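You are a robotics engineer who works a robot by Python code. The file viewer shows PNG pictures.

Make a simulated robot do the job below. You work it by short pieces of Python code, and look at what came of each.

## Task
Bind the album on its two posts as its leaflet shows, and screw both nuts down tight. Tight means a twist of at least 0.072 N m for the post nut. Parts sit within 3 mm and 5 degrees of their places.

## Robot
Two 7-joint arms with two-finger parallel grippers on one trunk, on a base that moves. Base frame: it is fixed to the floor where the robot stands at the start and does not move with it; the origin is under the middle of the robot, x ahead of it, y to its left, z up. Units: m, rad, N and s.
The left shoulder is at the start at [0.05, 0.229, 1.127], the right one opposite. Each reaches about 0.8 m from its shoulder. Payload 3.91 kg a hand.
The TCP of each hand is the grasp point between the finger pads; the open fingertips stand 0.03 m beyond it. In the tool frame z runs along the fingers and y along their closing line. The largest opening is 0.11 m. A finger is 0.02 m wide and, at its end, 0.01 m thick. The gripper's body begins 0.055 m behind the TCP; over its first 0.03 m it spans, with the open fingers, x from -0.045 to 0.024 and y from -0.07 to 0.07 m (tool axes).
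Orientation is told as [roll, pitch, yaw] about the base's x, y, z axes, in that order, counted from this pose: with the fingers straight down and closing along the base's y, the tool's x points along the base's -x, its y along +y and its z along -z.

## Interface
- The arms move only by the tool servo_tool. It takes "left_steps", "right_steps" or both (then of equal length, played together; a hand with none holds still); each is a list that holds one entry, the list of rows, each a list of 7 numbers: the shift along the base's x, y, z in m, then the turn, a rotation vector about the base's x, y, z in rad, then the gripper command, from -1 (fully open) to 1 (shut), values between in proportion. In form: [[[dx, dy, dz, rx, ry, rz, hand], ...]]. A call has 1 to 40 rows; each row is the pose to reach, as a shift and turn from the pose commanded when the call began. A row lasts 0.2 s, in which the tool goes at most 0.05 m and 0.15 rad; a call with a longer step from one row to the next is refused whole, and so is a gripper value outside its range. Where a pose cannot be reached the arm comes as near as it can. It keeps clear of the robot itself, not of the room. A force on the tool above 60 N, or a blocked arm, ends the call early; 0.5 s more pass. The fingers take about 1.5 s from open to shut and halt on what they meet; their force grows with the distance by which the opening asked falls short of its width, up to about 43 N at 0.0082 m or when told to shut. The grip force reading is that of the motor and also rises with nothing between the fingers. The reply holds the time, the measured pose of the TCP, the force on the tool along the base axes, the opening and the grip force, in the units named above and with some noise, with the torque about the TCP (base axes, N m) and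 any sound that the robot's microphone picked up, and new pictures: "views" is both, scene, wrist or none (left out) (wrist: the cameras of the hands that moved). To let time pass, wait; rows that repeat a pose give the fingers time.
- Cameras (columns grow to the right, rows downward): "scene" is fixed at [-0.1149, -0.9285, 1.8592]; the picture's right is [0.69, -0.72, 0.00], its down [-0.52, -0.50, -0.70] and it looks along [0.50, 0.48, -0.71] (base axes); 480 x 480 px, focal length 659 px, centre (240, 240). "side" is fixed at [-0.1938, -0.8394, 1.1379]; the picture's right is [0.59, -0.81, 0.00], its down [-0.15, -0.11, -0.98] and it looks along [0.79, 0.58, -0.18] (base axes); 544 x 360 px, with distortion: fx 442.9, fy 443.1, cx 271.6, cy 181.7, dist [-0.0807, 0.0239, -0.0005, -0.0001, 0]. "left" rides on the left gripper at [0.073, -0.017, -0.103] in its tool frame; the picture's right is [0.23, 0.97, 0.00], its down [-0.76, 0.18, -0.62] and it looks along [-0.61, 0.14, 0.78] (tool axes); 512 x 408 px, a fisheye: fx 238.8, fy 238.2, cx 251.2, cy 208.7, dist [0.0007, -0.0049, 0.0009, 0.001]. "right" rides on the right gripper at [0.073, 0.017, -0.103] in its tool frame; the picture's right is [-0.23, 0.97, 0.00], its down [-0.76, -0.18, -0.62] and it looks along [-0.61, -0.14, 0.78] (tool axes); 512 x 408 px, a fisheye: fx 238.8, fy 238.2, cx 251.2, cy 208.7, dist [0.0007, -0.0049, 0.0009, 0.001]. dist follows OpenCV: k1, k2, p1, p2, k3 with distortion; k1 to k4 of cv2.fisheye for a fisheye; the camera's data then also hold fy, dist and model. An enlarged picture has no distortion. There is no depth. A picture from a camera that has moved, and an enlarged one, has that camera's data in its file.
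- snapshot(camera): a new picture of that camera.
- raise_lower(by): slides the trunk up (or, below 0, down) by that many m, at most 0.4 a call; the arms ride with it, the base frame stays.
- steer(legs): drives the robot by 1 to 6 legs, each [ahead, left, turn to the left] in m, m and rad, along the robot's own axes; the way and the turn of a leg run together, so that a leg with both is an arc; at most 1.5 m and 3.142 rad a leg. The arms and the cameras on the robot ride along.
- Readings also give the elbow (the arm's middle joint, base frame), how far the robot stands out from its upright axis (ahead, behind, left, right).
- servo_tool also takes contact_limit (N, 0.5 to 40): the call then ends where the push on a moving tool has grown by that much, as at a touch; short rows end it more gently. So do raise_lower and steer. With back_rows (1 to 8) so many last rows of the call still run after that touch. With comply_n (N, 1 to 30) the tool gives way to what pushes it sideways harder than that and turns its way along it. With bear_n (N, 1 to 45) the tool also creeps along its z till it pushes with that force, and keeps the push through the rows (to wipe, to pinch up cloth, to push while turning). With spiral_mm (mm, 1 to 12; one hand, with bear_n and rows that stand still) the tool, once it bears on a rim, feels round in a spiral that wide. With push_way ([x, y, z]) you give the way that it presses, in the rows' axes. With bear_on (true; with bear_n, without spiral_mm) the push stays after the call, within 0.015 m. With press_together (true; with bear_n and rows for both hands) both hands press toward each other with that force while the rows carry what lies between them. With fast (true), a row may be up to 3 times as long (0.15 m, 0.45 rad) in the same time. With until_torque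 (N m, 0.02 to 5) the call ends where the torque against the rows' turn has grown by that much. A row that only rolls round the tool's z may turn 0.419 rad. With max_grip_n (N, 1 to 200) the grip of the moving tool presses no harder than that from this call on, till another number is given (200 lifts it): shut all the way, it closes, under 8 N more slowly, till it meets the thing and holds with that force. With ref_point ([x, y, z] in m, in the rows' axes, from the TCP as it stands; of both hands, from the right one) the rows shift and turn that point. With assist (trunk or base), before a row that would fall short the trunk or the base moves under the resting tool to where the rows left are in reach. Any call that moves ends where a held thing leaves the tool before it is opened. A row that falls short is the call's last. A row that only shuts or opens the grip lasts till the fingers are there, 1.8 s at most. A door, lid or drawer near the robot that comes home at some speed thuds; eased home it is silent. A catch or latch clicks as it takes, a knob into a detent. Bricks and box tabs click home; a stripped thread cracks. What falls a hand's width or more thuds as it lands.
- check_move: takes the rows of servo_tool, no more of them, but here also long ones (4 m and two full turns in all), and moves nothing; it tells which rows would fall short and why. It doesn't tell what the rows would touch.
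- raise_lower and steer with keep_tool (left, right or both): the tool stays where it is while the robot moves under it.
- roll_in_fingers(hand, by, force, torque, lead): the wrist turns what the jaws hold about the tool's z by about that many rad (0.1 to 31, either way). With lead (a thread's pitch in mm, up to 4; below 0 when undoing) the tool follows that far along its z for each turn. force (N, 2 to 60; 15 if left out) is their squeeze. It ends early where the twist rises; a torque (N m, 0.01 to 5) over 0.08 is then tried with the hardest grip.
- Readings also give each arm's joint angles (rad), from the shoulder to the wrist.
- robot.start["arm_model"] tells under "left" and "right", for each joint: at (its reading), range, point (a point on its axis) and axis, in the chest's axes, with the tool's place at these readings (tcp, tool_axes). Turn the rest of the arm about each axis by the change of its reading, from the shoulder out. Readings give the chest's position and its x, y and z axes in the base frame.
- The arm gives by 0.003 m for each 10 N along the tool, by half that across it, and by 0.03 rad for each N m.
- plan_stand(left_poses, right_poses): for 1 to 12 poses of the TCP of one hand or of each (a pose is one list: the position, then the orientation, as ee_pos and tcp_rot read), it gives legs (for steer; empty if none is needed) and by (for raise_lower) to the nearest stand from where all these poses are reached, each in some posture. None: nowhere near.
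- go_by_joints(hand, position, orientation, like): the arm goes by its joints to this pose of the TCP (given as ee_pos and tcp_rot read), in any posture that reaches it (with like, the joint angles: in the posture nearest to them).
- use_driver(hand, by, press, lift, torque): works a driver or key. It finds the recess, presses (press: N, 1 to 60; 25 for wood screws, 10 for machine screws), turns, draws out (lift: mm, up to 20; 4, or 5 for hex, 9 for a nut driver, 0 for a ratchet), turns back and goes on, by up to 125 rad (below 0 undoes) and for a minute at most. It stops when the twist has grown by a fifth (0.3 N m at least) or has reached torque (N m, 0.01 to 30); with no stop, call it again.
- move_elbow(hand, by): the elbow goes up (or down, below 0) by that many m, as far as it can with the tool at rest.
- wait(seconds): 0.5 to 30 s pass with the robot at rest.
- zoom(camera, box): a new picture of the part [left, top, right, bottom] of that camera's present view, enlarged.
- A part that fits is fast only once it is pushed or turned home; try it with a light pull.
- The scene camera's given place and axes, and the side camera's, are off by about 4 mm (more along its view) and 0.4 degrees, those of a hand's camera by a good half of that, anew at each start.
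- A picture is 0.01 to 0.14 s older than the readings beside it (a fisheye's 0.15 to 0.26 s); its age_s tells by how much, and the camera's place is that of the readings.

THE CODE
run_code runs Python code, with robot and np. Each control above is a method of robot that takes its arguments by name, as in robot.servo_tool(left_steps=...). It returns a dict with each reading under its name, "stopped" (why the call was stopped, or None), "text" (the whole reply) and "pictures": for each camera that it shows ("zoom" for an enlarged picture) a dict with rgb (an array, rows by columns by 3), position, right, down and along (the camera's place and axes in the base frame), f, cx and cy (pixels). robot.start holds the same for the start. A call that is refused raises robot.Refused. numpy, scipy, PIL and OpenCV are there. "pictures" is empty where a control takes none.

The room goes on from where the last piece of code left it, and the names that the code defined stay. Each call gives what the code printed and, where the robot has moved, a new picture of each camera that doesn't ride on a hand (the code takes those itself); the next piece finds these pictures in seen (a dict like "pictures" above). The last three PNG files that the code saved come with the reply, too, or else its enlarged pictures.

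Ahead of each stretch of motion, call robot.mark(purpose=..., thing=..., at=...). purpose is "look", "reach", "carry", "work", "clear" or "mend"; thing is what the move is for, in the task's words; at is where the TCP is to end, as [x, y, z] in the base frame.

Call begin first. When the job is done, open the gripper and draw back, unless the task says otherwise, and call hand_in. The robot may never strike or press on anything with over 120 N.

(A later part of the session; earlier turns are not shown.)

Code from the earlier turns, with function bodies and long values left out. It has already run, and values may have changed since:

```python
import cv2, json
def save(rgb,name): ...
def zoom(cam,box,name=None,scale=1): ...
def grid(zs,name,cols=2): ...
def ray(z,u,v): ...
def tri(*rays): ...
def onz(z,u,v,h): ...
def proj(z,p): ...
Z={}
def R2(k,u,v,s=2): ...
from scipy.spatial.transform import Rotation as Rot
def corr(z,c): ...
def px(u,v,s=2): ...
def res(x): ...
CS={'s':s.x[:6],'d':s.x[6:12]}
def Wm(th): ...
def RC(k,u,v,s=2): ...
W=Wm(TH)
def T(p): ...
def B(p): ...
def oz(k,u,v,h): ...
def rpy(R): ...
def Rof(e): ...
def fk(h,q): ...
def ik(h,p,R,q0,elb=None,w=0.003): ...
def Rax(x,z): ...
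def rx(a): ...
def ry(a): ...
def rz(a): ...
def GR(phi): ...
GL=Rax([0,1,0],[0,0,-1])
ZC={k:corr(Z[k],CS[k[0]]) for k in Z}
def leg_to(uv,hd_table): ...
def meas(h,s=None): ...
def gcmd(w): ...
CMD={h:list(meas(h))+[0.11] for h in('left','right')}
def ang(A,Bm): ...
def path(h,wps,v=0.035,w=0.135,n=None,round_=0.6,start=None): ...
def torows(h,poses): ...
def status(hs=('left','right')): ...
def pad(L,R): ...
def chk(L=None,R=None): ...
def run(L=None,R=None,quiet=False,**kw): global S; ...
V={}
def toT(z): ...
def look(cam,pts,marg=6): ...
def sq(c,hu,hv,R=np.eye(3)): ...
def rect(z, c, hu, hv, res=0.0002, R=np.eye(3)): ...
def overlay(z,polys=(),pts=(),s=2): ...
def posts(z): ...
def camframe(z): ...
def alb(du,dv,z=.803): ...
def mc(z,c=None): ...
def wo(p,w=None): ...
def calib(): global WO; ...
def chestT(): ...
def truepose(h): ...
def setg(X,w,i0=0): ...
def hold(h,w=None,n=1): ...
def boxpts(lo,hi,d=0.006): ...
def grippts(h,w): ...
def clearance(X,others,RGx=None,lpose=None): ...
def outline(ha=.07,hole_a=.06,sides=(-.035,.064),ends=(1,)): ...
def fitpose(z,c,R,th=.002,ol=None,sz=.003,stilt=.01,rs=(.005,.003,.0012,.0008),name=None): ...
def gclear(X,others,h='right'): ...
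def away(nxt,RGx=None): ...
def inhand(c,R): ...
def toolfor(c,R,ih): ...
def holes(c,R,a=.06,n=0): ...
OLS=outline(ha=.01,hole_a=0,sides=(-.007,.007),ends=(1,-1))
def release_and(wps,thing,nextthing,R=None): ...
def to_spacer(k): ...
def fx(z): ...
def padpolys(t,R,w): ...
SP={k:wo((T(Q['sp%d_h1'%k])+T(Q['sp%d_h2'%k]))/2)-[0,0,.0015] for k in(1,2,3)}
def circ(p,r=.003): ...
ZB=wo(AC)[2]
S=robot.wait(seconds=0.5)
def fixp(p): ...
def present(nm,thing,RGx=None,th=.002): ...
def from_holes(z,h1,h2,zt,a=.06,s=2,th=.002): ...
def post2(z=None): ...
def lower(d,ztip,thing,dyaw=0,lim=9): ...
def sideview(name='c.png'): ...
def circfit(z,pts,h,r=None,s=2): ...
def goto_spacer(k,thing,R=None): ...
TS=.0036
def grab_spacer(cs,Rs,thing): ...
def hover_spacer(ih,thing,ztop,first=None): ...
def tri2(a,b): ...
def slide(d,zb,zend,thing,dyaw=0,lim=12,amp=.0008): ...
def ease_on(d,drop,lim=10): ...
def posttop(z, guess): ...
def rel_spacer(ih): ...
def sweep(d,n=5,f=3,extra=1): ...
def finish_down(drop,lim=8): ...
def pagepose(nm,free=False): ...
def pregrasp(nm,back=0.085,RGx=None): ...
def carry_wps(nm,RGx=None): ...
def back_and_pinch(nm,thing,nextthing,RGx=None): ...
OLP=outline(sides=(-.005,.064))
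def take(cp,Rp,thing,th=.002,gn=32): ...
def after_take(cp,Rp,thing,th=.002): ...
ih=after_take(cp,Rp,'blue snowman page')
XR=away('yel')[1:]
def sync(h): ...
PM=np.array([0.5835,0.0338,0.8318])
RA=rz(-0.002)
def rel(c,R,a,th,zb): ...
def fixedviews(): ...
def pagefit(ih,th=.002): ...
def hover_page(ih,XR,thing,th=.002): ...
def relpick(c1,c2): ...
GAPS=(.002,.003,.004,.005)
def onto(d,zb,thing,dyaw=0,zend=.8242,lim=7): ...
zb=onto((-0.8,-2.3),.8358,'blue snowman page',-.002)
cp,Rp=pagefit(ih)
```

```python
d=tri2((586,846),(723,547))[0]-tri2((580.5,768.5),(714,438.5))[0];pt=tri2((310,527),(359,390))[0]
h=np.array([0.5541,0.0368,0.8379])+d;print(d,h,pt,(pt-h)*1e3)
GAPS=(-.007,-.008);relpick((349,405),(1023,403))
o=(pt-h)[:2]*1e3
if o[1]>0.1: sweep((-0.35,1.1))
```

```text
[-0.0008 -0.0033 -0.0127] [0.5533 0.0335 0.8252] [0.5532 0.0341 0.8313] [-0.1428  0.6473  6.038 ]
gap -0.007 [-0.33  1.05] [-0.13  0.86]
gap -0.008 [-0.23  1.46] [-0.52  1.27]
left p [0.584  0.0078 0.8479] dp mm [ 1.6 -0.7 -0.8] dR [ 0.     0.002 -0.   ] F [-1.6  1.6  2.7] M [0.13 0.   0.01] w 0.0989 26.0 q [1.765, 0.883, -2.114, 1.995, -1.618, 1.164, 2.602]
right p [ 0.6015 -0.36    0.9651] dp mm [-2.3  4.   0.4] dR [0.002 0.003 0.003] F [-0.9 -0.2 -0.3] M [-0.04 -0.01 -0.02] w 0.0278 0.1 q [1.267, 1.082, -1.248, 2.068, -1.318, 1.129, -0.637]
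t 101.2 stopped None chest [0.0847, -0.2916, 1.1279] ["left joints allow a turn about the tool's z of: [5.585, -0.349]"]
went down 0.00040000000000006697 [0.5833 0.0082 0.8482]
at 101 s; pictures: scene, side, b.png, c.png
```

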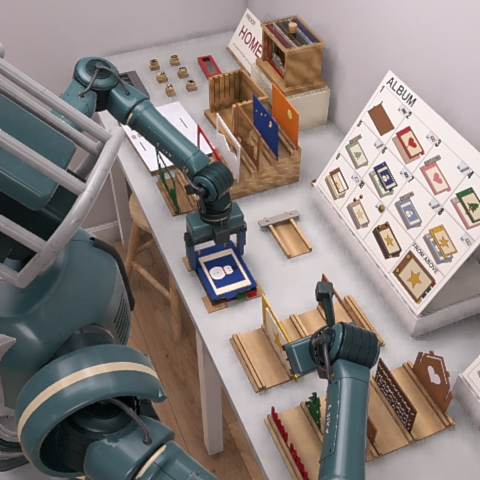

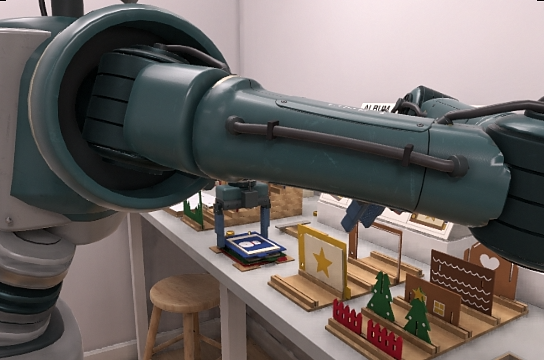

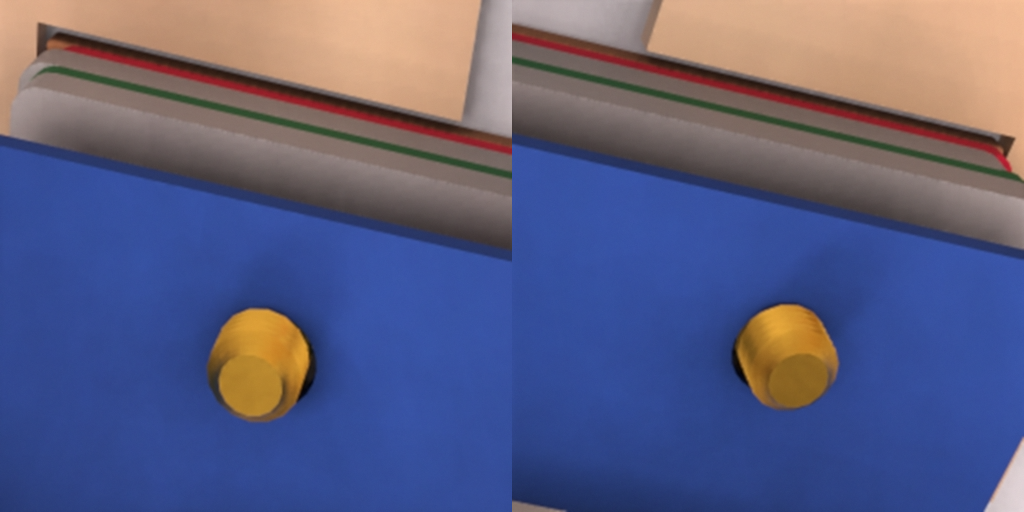

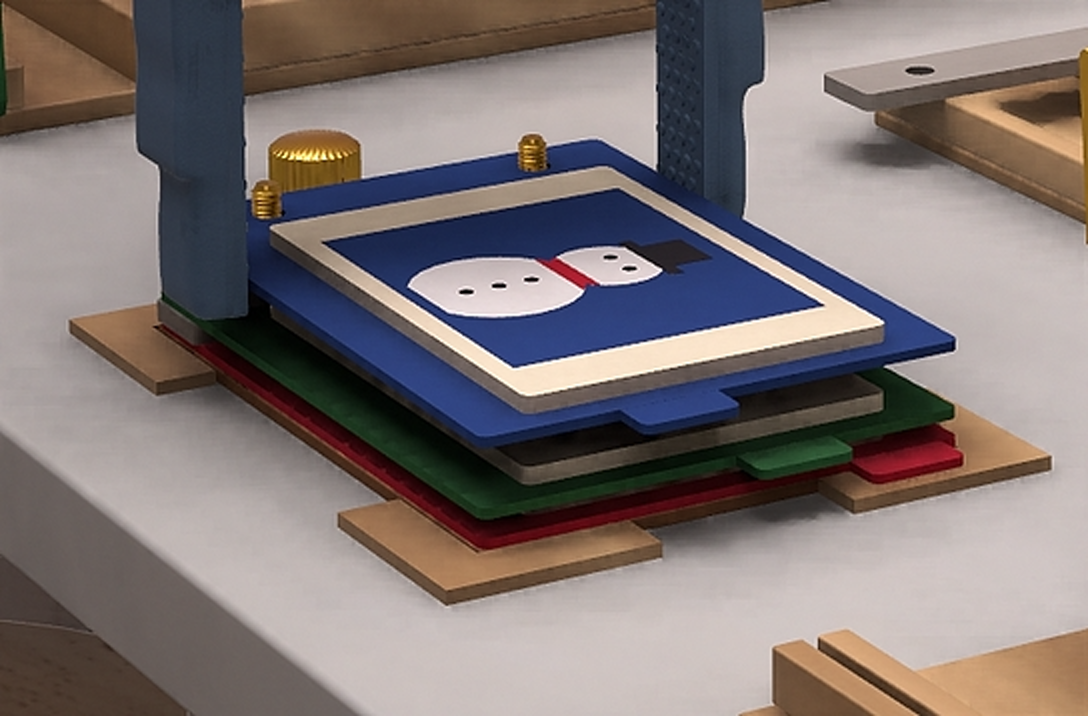

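```python
sweep((-0.7,1.5),n=6)
```

```text
left p [0.5819 0.0096 0.8418] dp mm [-1.4  0.3 -6.1] dR [-0.004  0.001 -0.   ] F [-0.1 -0.  -0.2] M [ 0.   -0.01  0.01] w 0.0989 25.6 q [1.749, 0.888, -2.121, 1.991, -1.632, 1.148, 2.601]
right p [ 0.6017 -0.3599  0.9652] dp mm [-2.1  4.   0.5] dR [0.002 0.003 0.003] F [ 0.4 -0.3  0.3] M [-0.02 -0.01  0.04] w 0.0278 0.0 q [1.267, 1.082, -1.248, 2.068, -1.318, 1.129, -0.635]
t 103.1 stopped None chest [0.0849, -0.2916, 1.1279] ["left joints allow a turn about the tool's z of: [5.585, -0.349]"]
went down 0.006099999999999994 [0.5823 0.0093 0.8407]
at 103 s; pictures: scene, side, b.png, c.png
```

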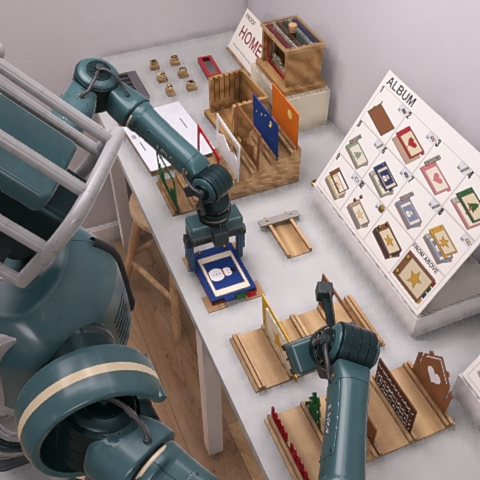

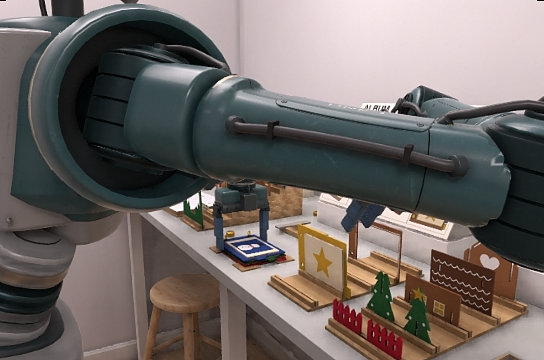

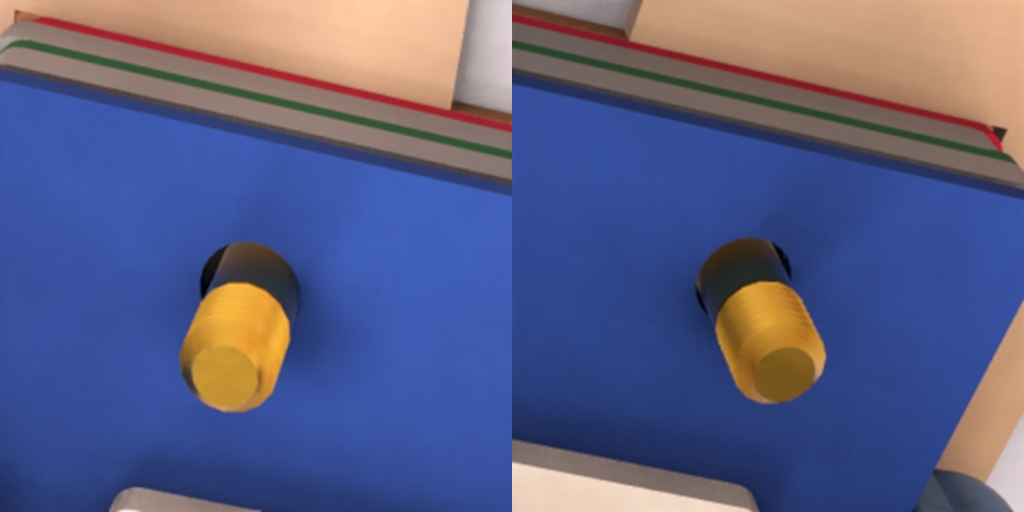

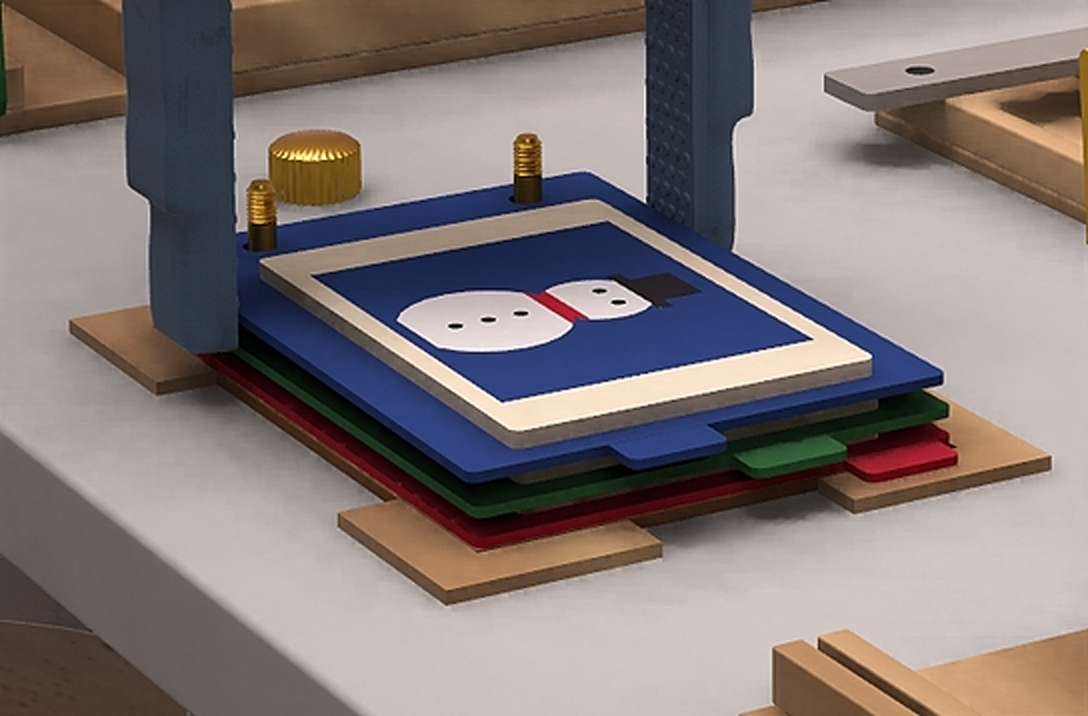

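```python
p,R0=sync('left')
robot.mark(purpose='clear',thing='blue snowman page',at=list(B(p)))
run([(p,R0,0.11)],quiet=True);sideview()
def t3(a,b):
    p,e=tri(RC(*a),RC(*b));return wo(T(p)),e[0]
l0=T(robot.start['left_ee_pos']);Rl0=W.T@np.diag([-1.,1,-1])
p,e=t3(('s_lh',105,548),('d_grip',187,207));print('cam cube centre in tool',Rl0.T@(p-l0),e)
print('cube px size mm',122/2/ZC['s_lh']['f']*np.dot(B(p)-ZC['s_lh']['position'],ZC['s_lh']['along']),90/2/ZC['d_grip']['f']*np.dot(B(p)-ZC['d_grip']['position'],ZC['d_grip']['along']))
for nm,a,b in(('orange top',('s_nut',388,36),('d_all',583,228)),('orange bot',('s_nut',377,325),('d_all',585,388)),('blue top',('s_nut',225,124),('d_all',517,258)),('brown top',('s_nut',86,207),('d_all',456,291)),('stair top',('s_nut',411,313),('d_all',597,392)),('box top',('s_sp',777,102),('d_sp',692,73)),('leaf bl',('s_sp',796,86),('d_sp',711,50))):
    print(nm,*t3(a,b))
Z['s_leaf']=zoom('scene',[290,55,430,195],'a.png',2);ZC={k:corr(Z[k],CS[k[0]]) for k in Z}
```

```text
cam cube centre in tool [ 0.0791 -0.0155 -0.1119] 0.00014226636005295674
cube px size mm 0.03486433873772636 0.037356263862176046
orange top [0.8525 0.1817 1.008 ] 7.118464044098779e-05
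orange bot [0.8562 0.1829 0.9053] 0.0002267854678775195
blue top [0.8031 0.1814 0.9922] 0.00021663938259556373
brown top [0.7616 0.1839 0.9743] 0.0004741253507620972
stair top [0.8711 0.1904 0.9   ] 0.0005190868524703777
box top [0.8655 0.108  0.8587] 0.0002289507341238752
leaf bl [0.8681 0.1049 0.8644] 7.748521487188994e-05
at 104 s; pictures: scene, side, c.png, a.png
```

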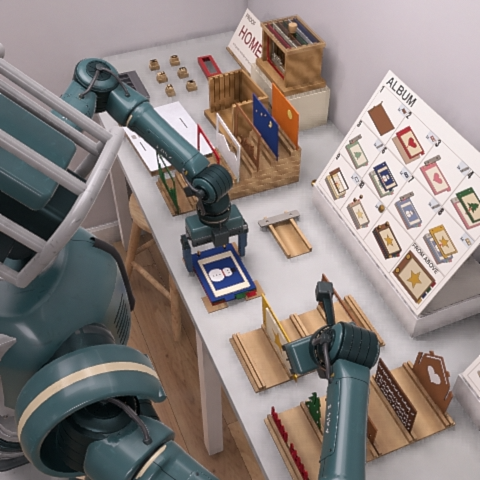

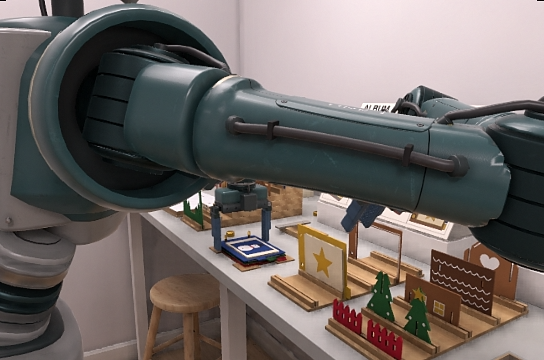

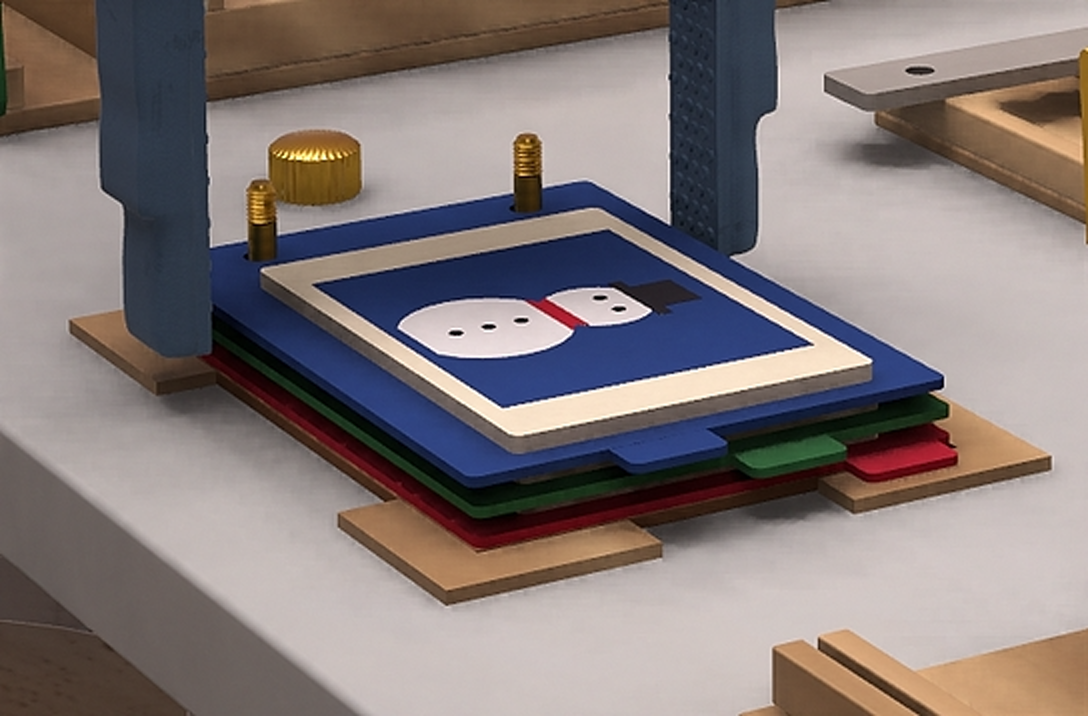

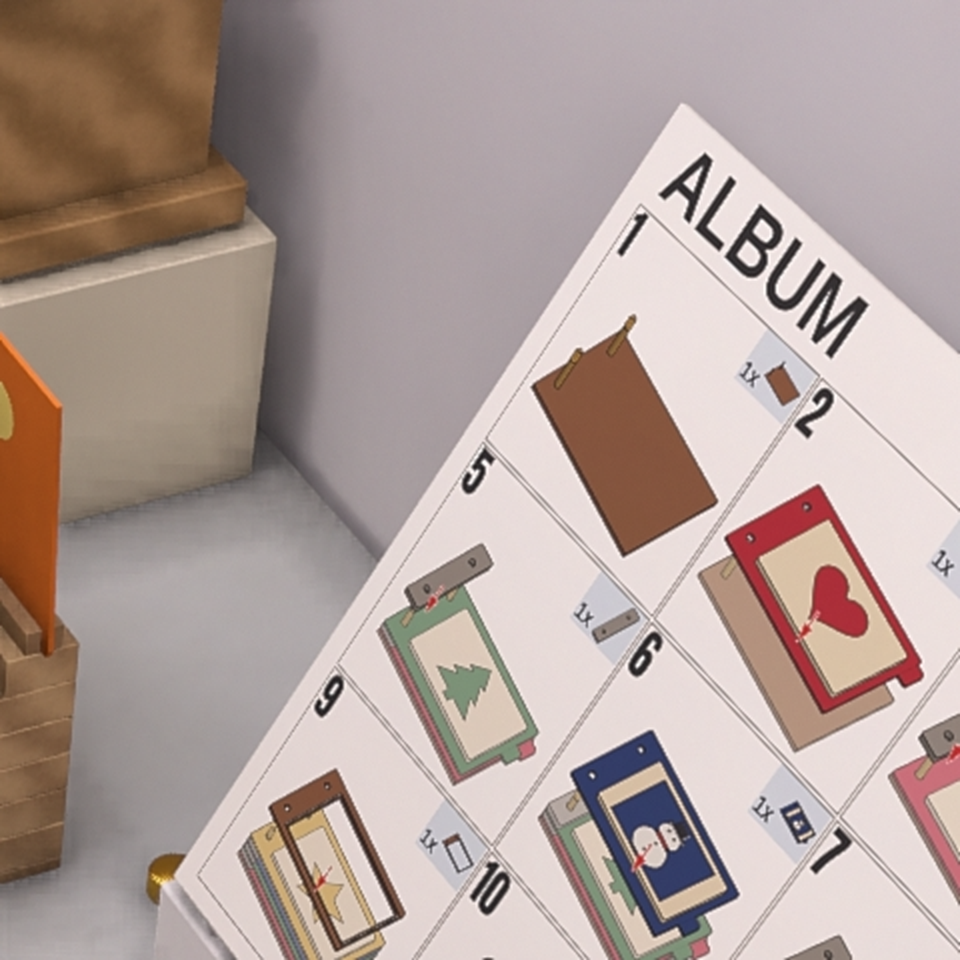

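```python
p,R0=CMD['left'][:2];R=RA@GL;SP[1]=np.array([0.7638,0.0738,0.8153]);OFF=np.array([0,-.002,0])
X=path('left',[(p*[1,1,0]+[0,0,0.876],R0,None,.6),(SP[1]*[1,1,0]+[-.02,-.012,0.876],R,None),(SP[1]+OFF+[0,0,0.044],R,None,.5)])
robot.mark(purpose='reach',thing='third spacer',at=list(B(SP[1]+OFF+[0,0,.026])))
run(X+[X[-1]]*2)
z=look('left',sq(SP[1],.058,.018));V['sp']=z;print(SP[1],truepose('left')[0])
cs,Rs=fitpose(mc(z),SP[1],RA,th=.0036,ol=OLS,sz=.001,stilt=.003,rs=(.002,.0012,.001,.0008),name='a.png')
N2=wo([0.9058,0.1631,0.811])
V['n2a']=mc(look('left',sq(N2-[0,0,.005],.02,.02),3));save(overlay(V['n2a'],[circ(N2*[1,1,0]+[0,0,zz],.01) for zz in(.799,.809)]),'b.png')
V['snapL']=robot.snapshot(camera='left')['pictures']['left'];save(cv2.resize(V['snapL']['rgb'],None,fx=2,fy=2),'c.png')
V['posts_s']=fx(look('scene',sq(PM,.055,.015)));V['posts_d']=fx(look('side',sq(PM,.055,.015)))
```

```text
left p [0.7628 0.0736 0.8592] dp mm [-1.   1.8 -0.1] dR [-0.004  0.003 -0.002] F [-0.5  0.1  0.1] M [-0.03 -0.01  0.  ] w 0.1098 0.1 q [1.627, 0.588, -1.974, 1.075, -1.34, 1.271, 1.957]
right p [ 0.6016 -0.3599  0.9652] dp mm [-2.2  4.   0.5] dR [0.002 0.003 0.003] F [ 0.3  0.2 -0.2] M [ 0.01 -0.03 -0.02] w 0.0278 0.0 q [1.269, 1.082, -1.248, 2.068, -1.318, 1.131, -0.635]
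t 106.4 stopped None chest [0.0848, -0.2916, 1.1274] ["left joints allow a turn about the tool's z of: [4.887, -1.047]"]
[0.7638 0.0738 0.8153] [0.7629 0.0728 0.858 ]
fit [0.7624 0.0734 0.8149] rot [-0.0005  0.0001 -0.0065] inl 128 / 136 med 0.21
at 106 s; pictures: scene, side, a.png, b.png, c.png
```

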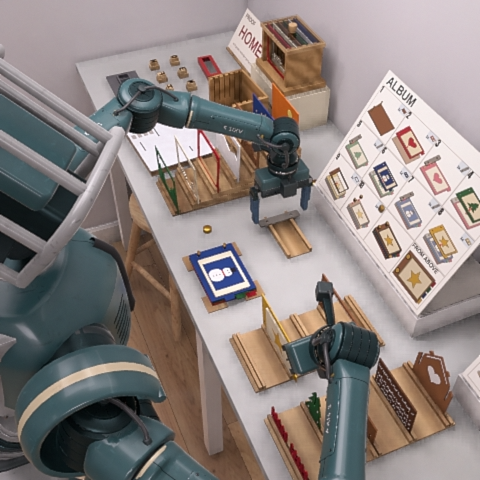

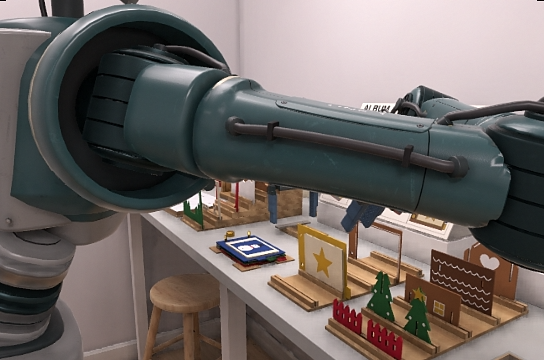

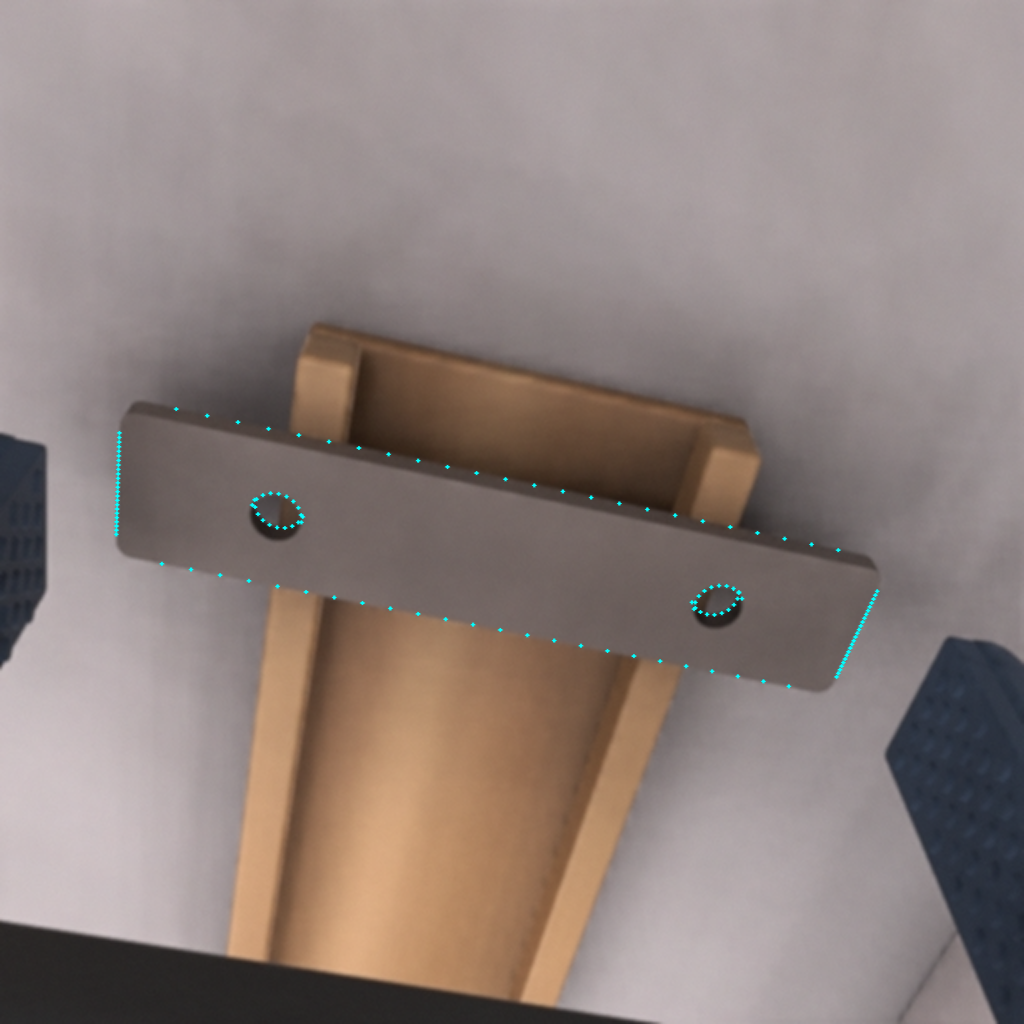

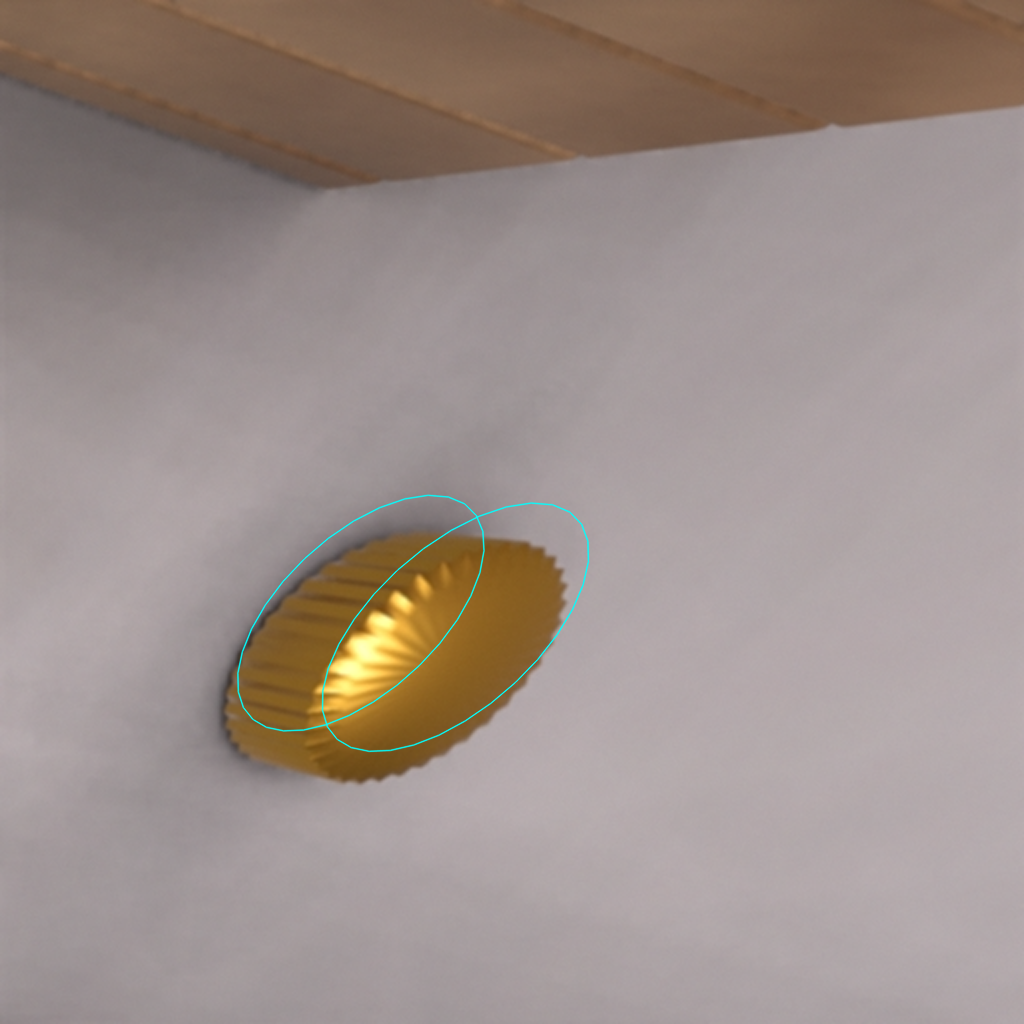

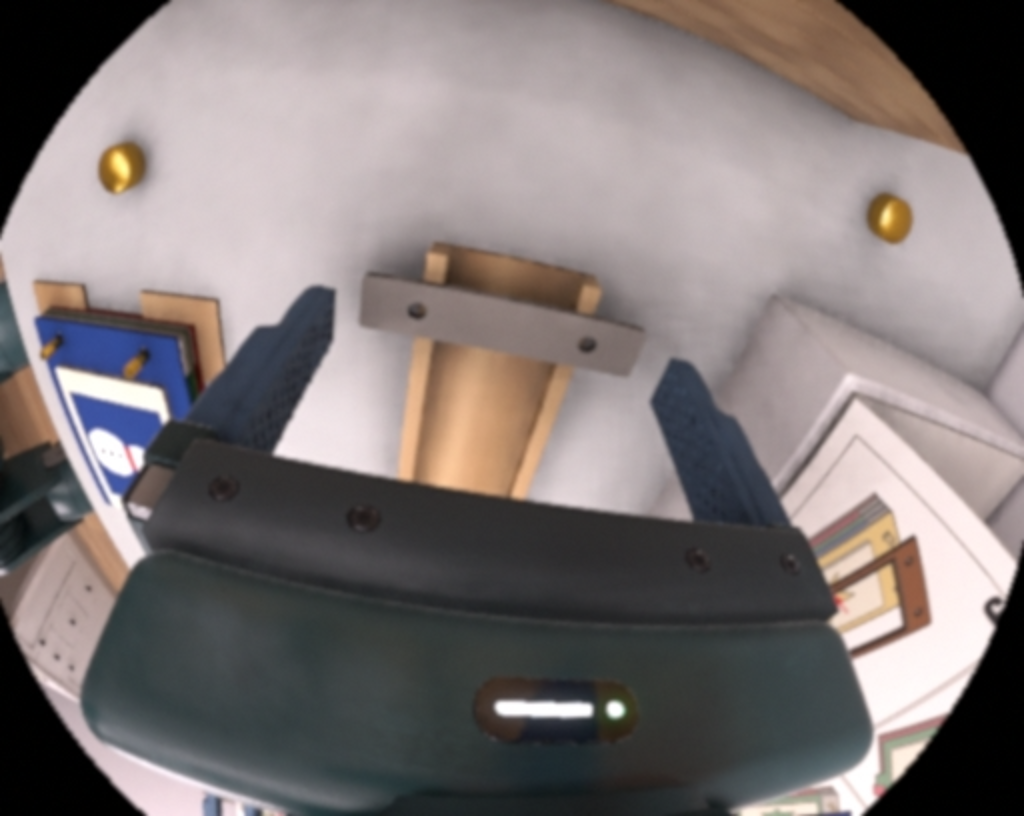

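```python
N1=wo([0.6053,0.1161,0.811])
V['n1a']=mc(look('left',sq(N1-[0,0,.005],.02,.02),3))
print('nut2',circfit(V['n2a'],[(226,700),(235,745),(245,645),(290,592),(350,548),(400,535)],.7992),circfit(V['n2a'],[(330,775),(370,782),(430,760),(500,705),(555,640),(566,590),(540,547)],.8092),onz(V['n2a'],*px(325,188),.7992))
PM=np.array([0.5828,0.0347,0.8318])
sync('left');Rs=rz(Rot.from_matrix(Rs).as_rotvec()[2]);tg=cs+[0,-.001,0.0262]
robot.mark(purpose='reach',thing='third spacer',at=list(B(tg)))
run(path('left',[(tg,Rs@GL,None)],v=0.012)+[(tg,Rs@GL,0.11),(tg,Rs@GL,0.0)],max_grip_n=25)
ih=inhand(cs,Rs);print('in hand',ih[0]);ih=(ih[0]*[1,0,1],GL.T)
assert 0.097<S['left_grip_width']<0.101 and ih[0][2]<.0285
p,R0=sync('left')
cs,Rs=hover_spacer(ih,'third spacer',ZB+.0132,first=[(p*[1,1,0]+[0,-.003,.866],R0,None,.6),(p*[1,1,0]+[-.02,-.02,.877],R0,None)])
```

```text
nut2 [0.9032 0.1599 0.0098] [0.9032 0.16   0.0099] [0.8714 0.1879 0.7992]
left p [0.7633 0.0724 0.8412] dp mm [ 0.9 -0.   0.1] dR [ 0.007 -0.001  0.   ] F [ 0.3 -0.7  0.2] M [0.02 0.01 0.  ] w 0.0996 24.0 q [1.593, 0.571, -1.981, 1.051, -1.353, 1.239, 1.957]
right p [ 0.6017 -0.3599  0.9652] dp mm [-2.1  4.   0.5] dR [0.002 0.003 0.003] F [-1.3 -0.5  0.6] M [ 0.   -0.01  0.  ] w 0.0278 0.0 q [1.269, 1.082, -1.248, 2.068, -1.318, 1.131, -0.635]
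t 108.2 stopped None chest [0.0848, -0.2916, 1.1274] ["left joints allow a turn about the tool's z of: [4.887, -1.047]"]
in hand [ 0.0001 -0.0031  0.0257]
left p [0.5811 0.0326 0.8649] dp mm [-1.7 -2.   2.1] dR [-0.    -0.001 -0.002] F [-0.5  0.1 -0.6] M [ 0.01 -0.03  0.02] w 0.0996 24.4 q [1.813, 0.965, -2.119, 2.014, -1.595, 1.199, 2.532]
right p [ 0.6017 -0.3599  0.9652] dp mm [-2.1  4.   0.5] dR [0.002 0.003 0.003] F [-0.1 -1.   0.5] M [-0.01  0.02  0.  ] w 0.0278 0.1 q [1.267, 1.082, -1.248, 2.068, -1.318, 1.129, -0.637]
t 110.9 stopped None chest [0.0849, -0.2916, 1.1281] ["left joints allow a turn about the tool's z of: [5.411, -0.349]"]
off [-1.751  -2.1449  0.216 ] [ 0.0037 -0.002  -0.003 ]
fit [0.581  0.0342 0.8382] rot [ 0.0032 -0.0018 -0.0092] inl 99 / 136 med 0.65
holes-posts mm [[-1.779  -0.275   6.3812]
 [-1.7816 -0.7082  6.488 ]] in hand [ 0.0017 -0.0001  0.0248]
at 111 s; pictures: scene, side, a.png, b.png, c.png
```

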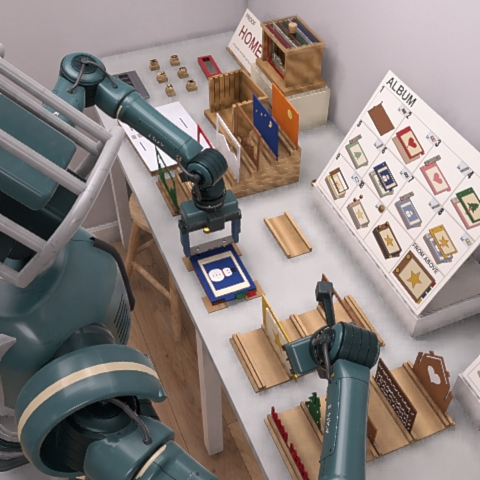

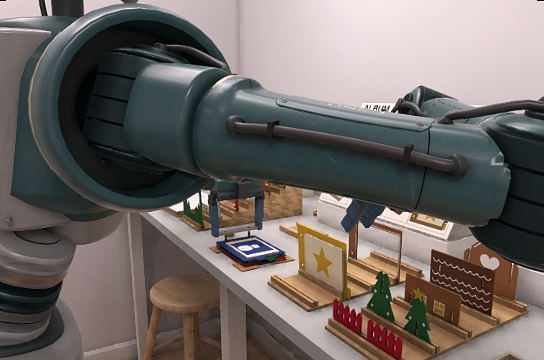

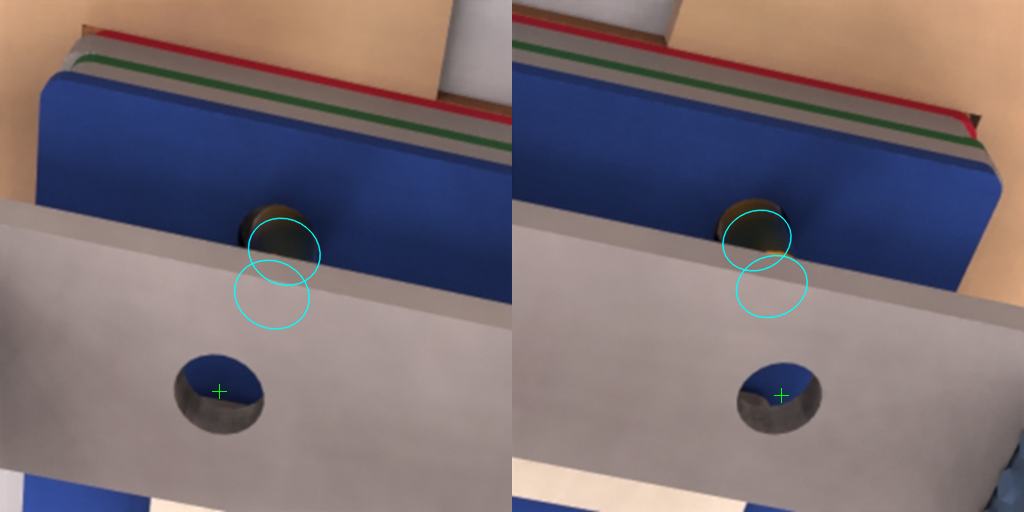

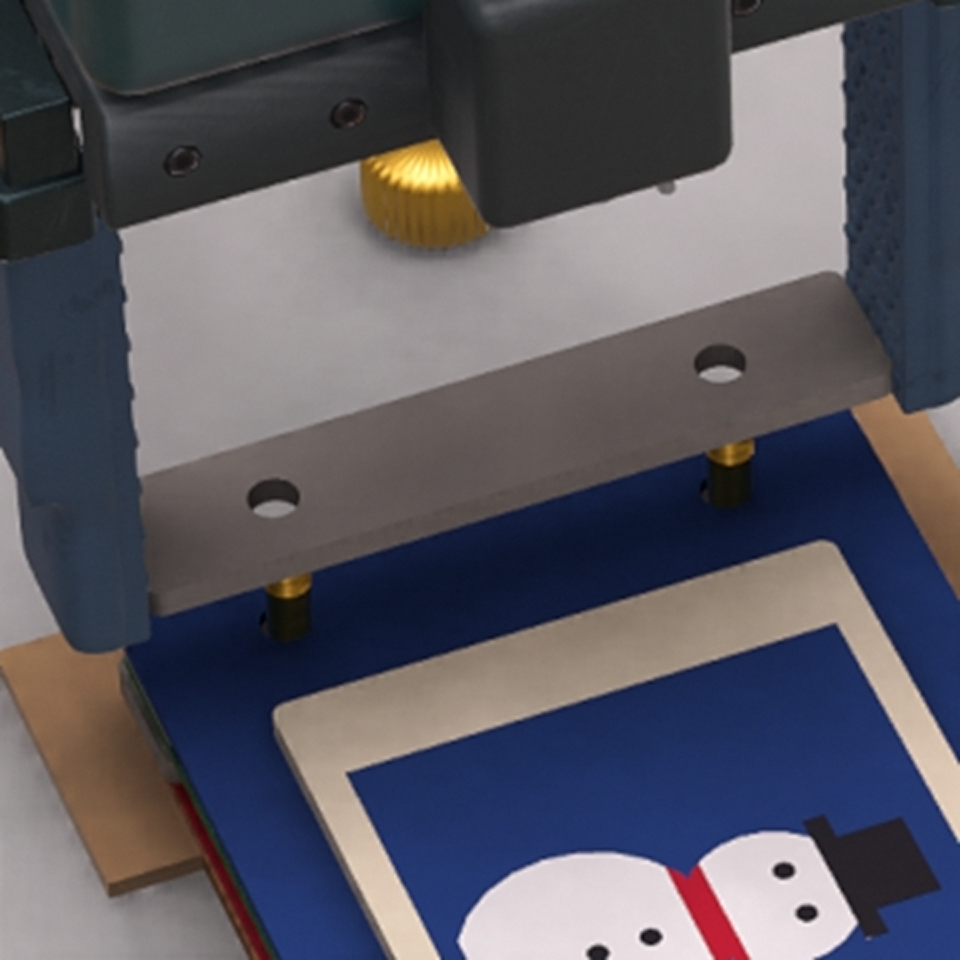

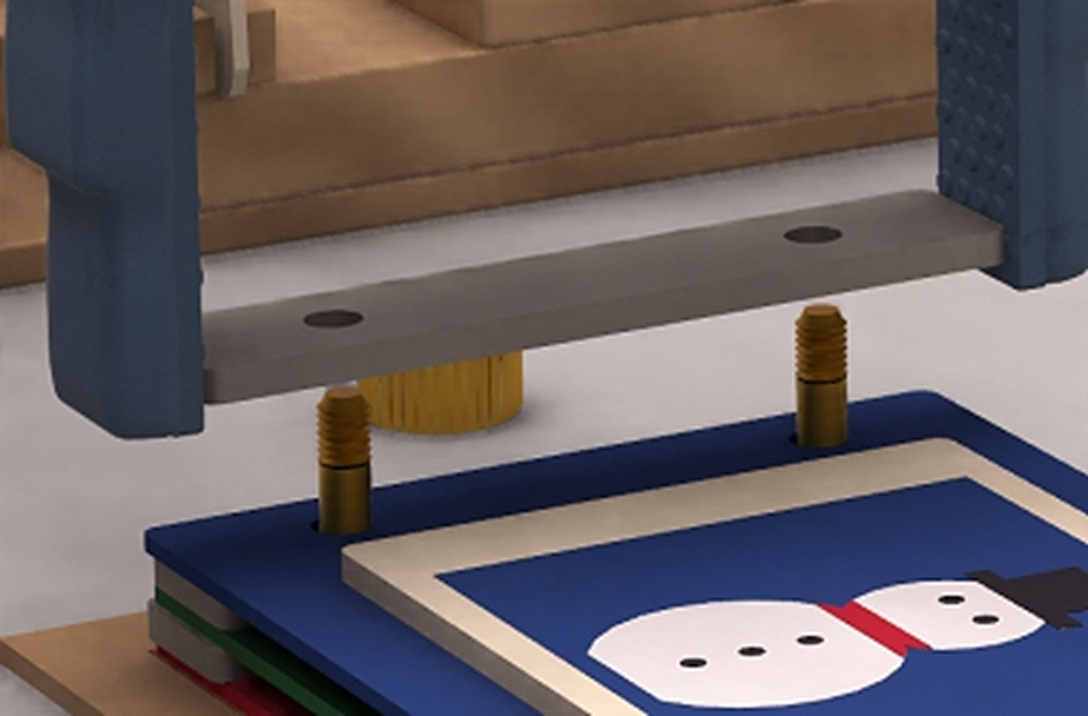

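```python
h1=tri2((273.5,498),(333,318));h2=tri2((720,363),(813,234));p1=tri2((288.5,582),(344,460.5));p2=tri2((730,449),(822,376))
print(h1,h2,p1,p2);o1=(p1[0]-h1[0])*1e3;o2=(p2[0]-h2[0])*1e3;print(o1,o2)
o=(o1+o2)/2;dy=(o2[1]-o1[1])/60;ih=inhand(cs,Rs)
assert abs(o[:2]).max()<3
zb=onto((o[0]-1.1,o[1]),(h1[0][2]+h2[0][2])/2-TS,'third spacer',dy)
c,R=rel_spacer(ih);rel(c,R,0,TS,zb);fixedviews()
```

```text
(array([0.5512, 0.0339, 0.8405]), array([0.0001, 0.0001])) (array([0.6112, 0.0338, 0.8409]), array([0.0001, 0.0001])) (array([0.5527, 0.0351, 0.8235]), array([0.0001, 0.0001])) (array([0.6127, 0.0351, 0.8235]), array([0., 0.]))
[  1.5412   1.1972 -17.0519] [  1.5505   1.2564 -17.442 ]
left p [0.5824 0.0326 0.8514] dp mm [-0.9 -3.2  1.5] dR [-0.004 -0.002 -0.001] F [-1.1 -2.2  1.7] M [-0.08  0.02  0.1 ] w 0.0996 24.2 q [1.784, 0.958, -2.126, 1.995, -1.614, 1.173, 2.529]
right p [ 0.6017 -0.3601  0.9651] dp mm [-2.1  3.8  0.4] dR [0.002 0.003 0.003] F [ 0.2 -0.1  0.8] M [ 0.04 -0.03  0.  ] w 0.0278 0.0 q [1.267, 1.082, -1.248, 2.068, -1.318, 1.129, -0.637]
t 112.7 stopped None chest [0.0847, -0.2918, 1.1281] ["left joints allow a turn about the tool's z of: [5.411, -0.349]"]
went down 0.013499999999999956 of 0.012912260266913611
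fit [0.5828 0.035  0.8265] rot [-0.0017  0.0018 -0.0095] inl 89 / 136 med 0.5
at 113 s; pictures: scene, side, a.png, b.png, c.png
```

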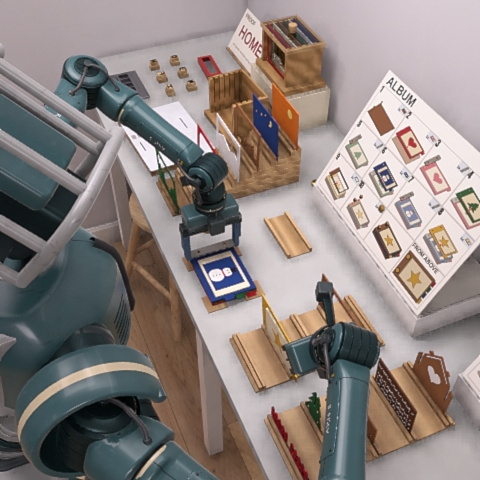

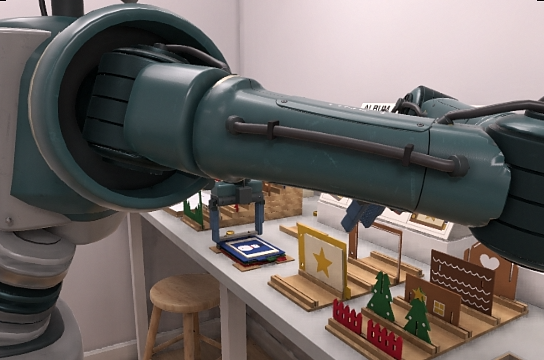

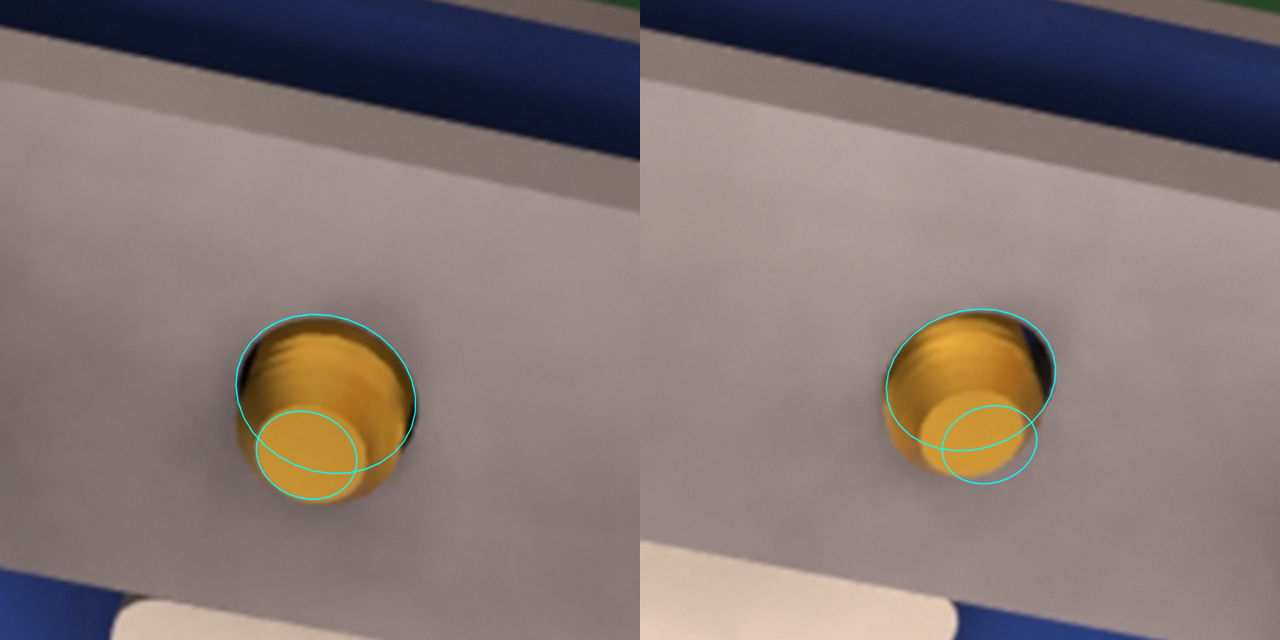

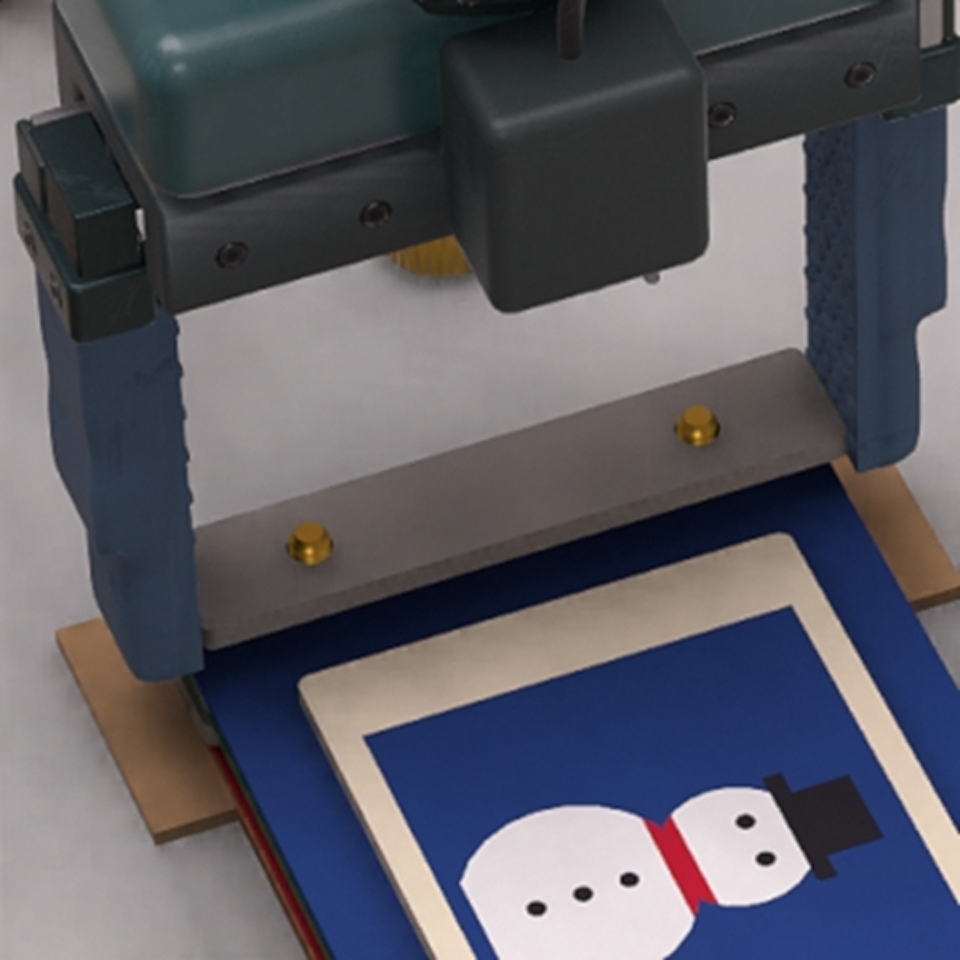

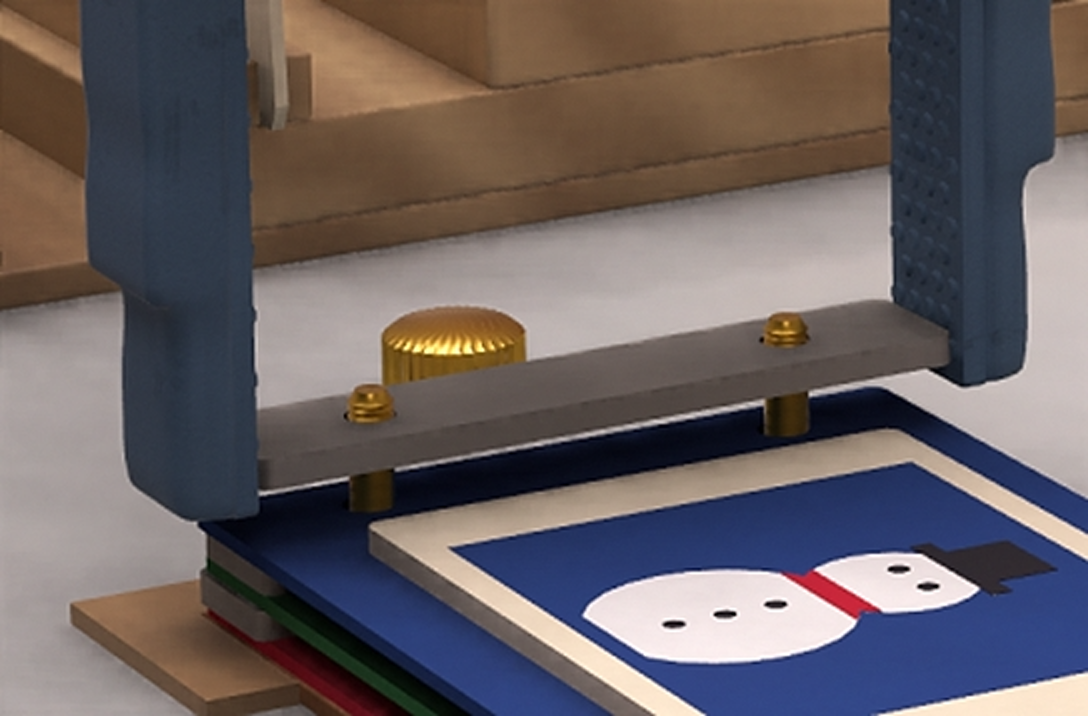

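```python
def sweep(d,n=6,f=3,extra=1,dyaw=0):
    p,R0=CMD['left'][:2];z0=S['left_ee_pos'][2]
    X=[(p+np.array([d[0],d[1],0])*1e-3*min(1,i/n),rz(dyaw*min(1,2*i/n))@R0,0.0) for i in range(1,n+1+extra)]
    run(X,bear_n=f);CMD['left'][0]=meas('left')[0]
    print('went down',z0-S['left_ee_pos'][2],truepose('left')[0])
    grid([look('left',sq(p,.008,.008),2) for p in post2(.82)],'b.png');sideview()
    return z0-S['left_ee_pos'][2]
dn=sweep((-0.4,-1.3),dyaw=.007)
```

```text
left p [0.5829 0.0339 0.8514] dp mm [ 0.1 -0.6  1.5] dR [-0.005 -0.008 -0.004] F [ 1.7 -0.5  2.1] M [-0.03 -0.08  0.01] w 0.0996 24.4 q [1.78, 0.96, -2.124, 1.998, -1.623, 1.168, 2.541]
right p [ 0.6015 -0.36    0.9651] dp mm [-2.2  3.9  0.4] dR [0.002 0.003 0.003] F [-0.8  0.   0. ] M [-0.02  0.    0.04] w 0.0278 0.0 q [1.267, 1.082, -1.248, 2.068, -1.318, 1.129, -0.637]
t 114.4 stopped None chest [0.0847, -0.2917, 1.1281] ["left joints allow a turn about the tool's z of: [5.411, -0.349]"]
went down 0.0 [0.5829 0.0332 0.8509]
at 114 s; pictures: scene, side, b.png, c.png
```

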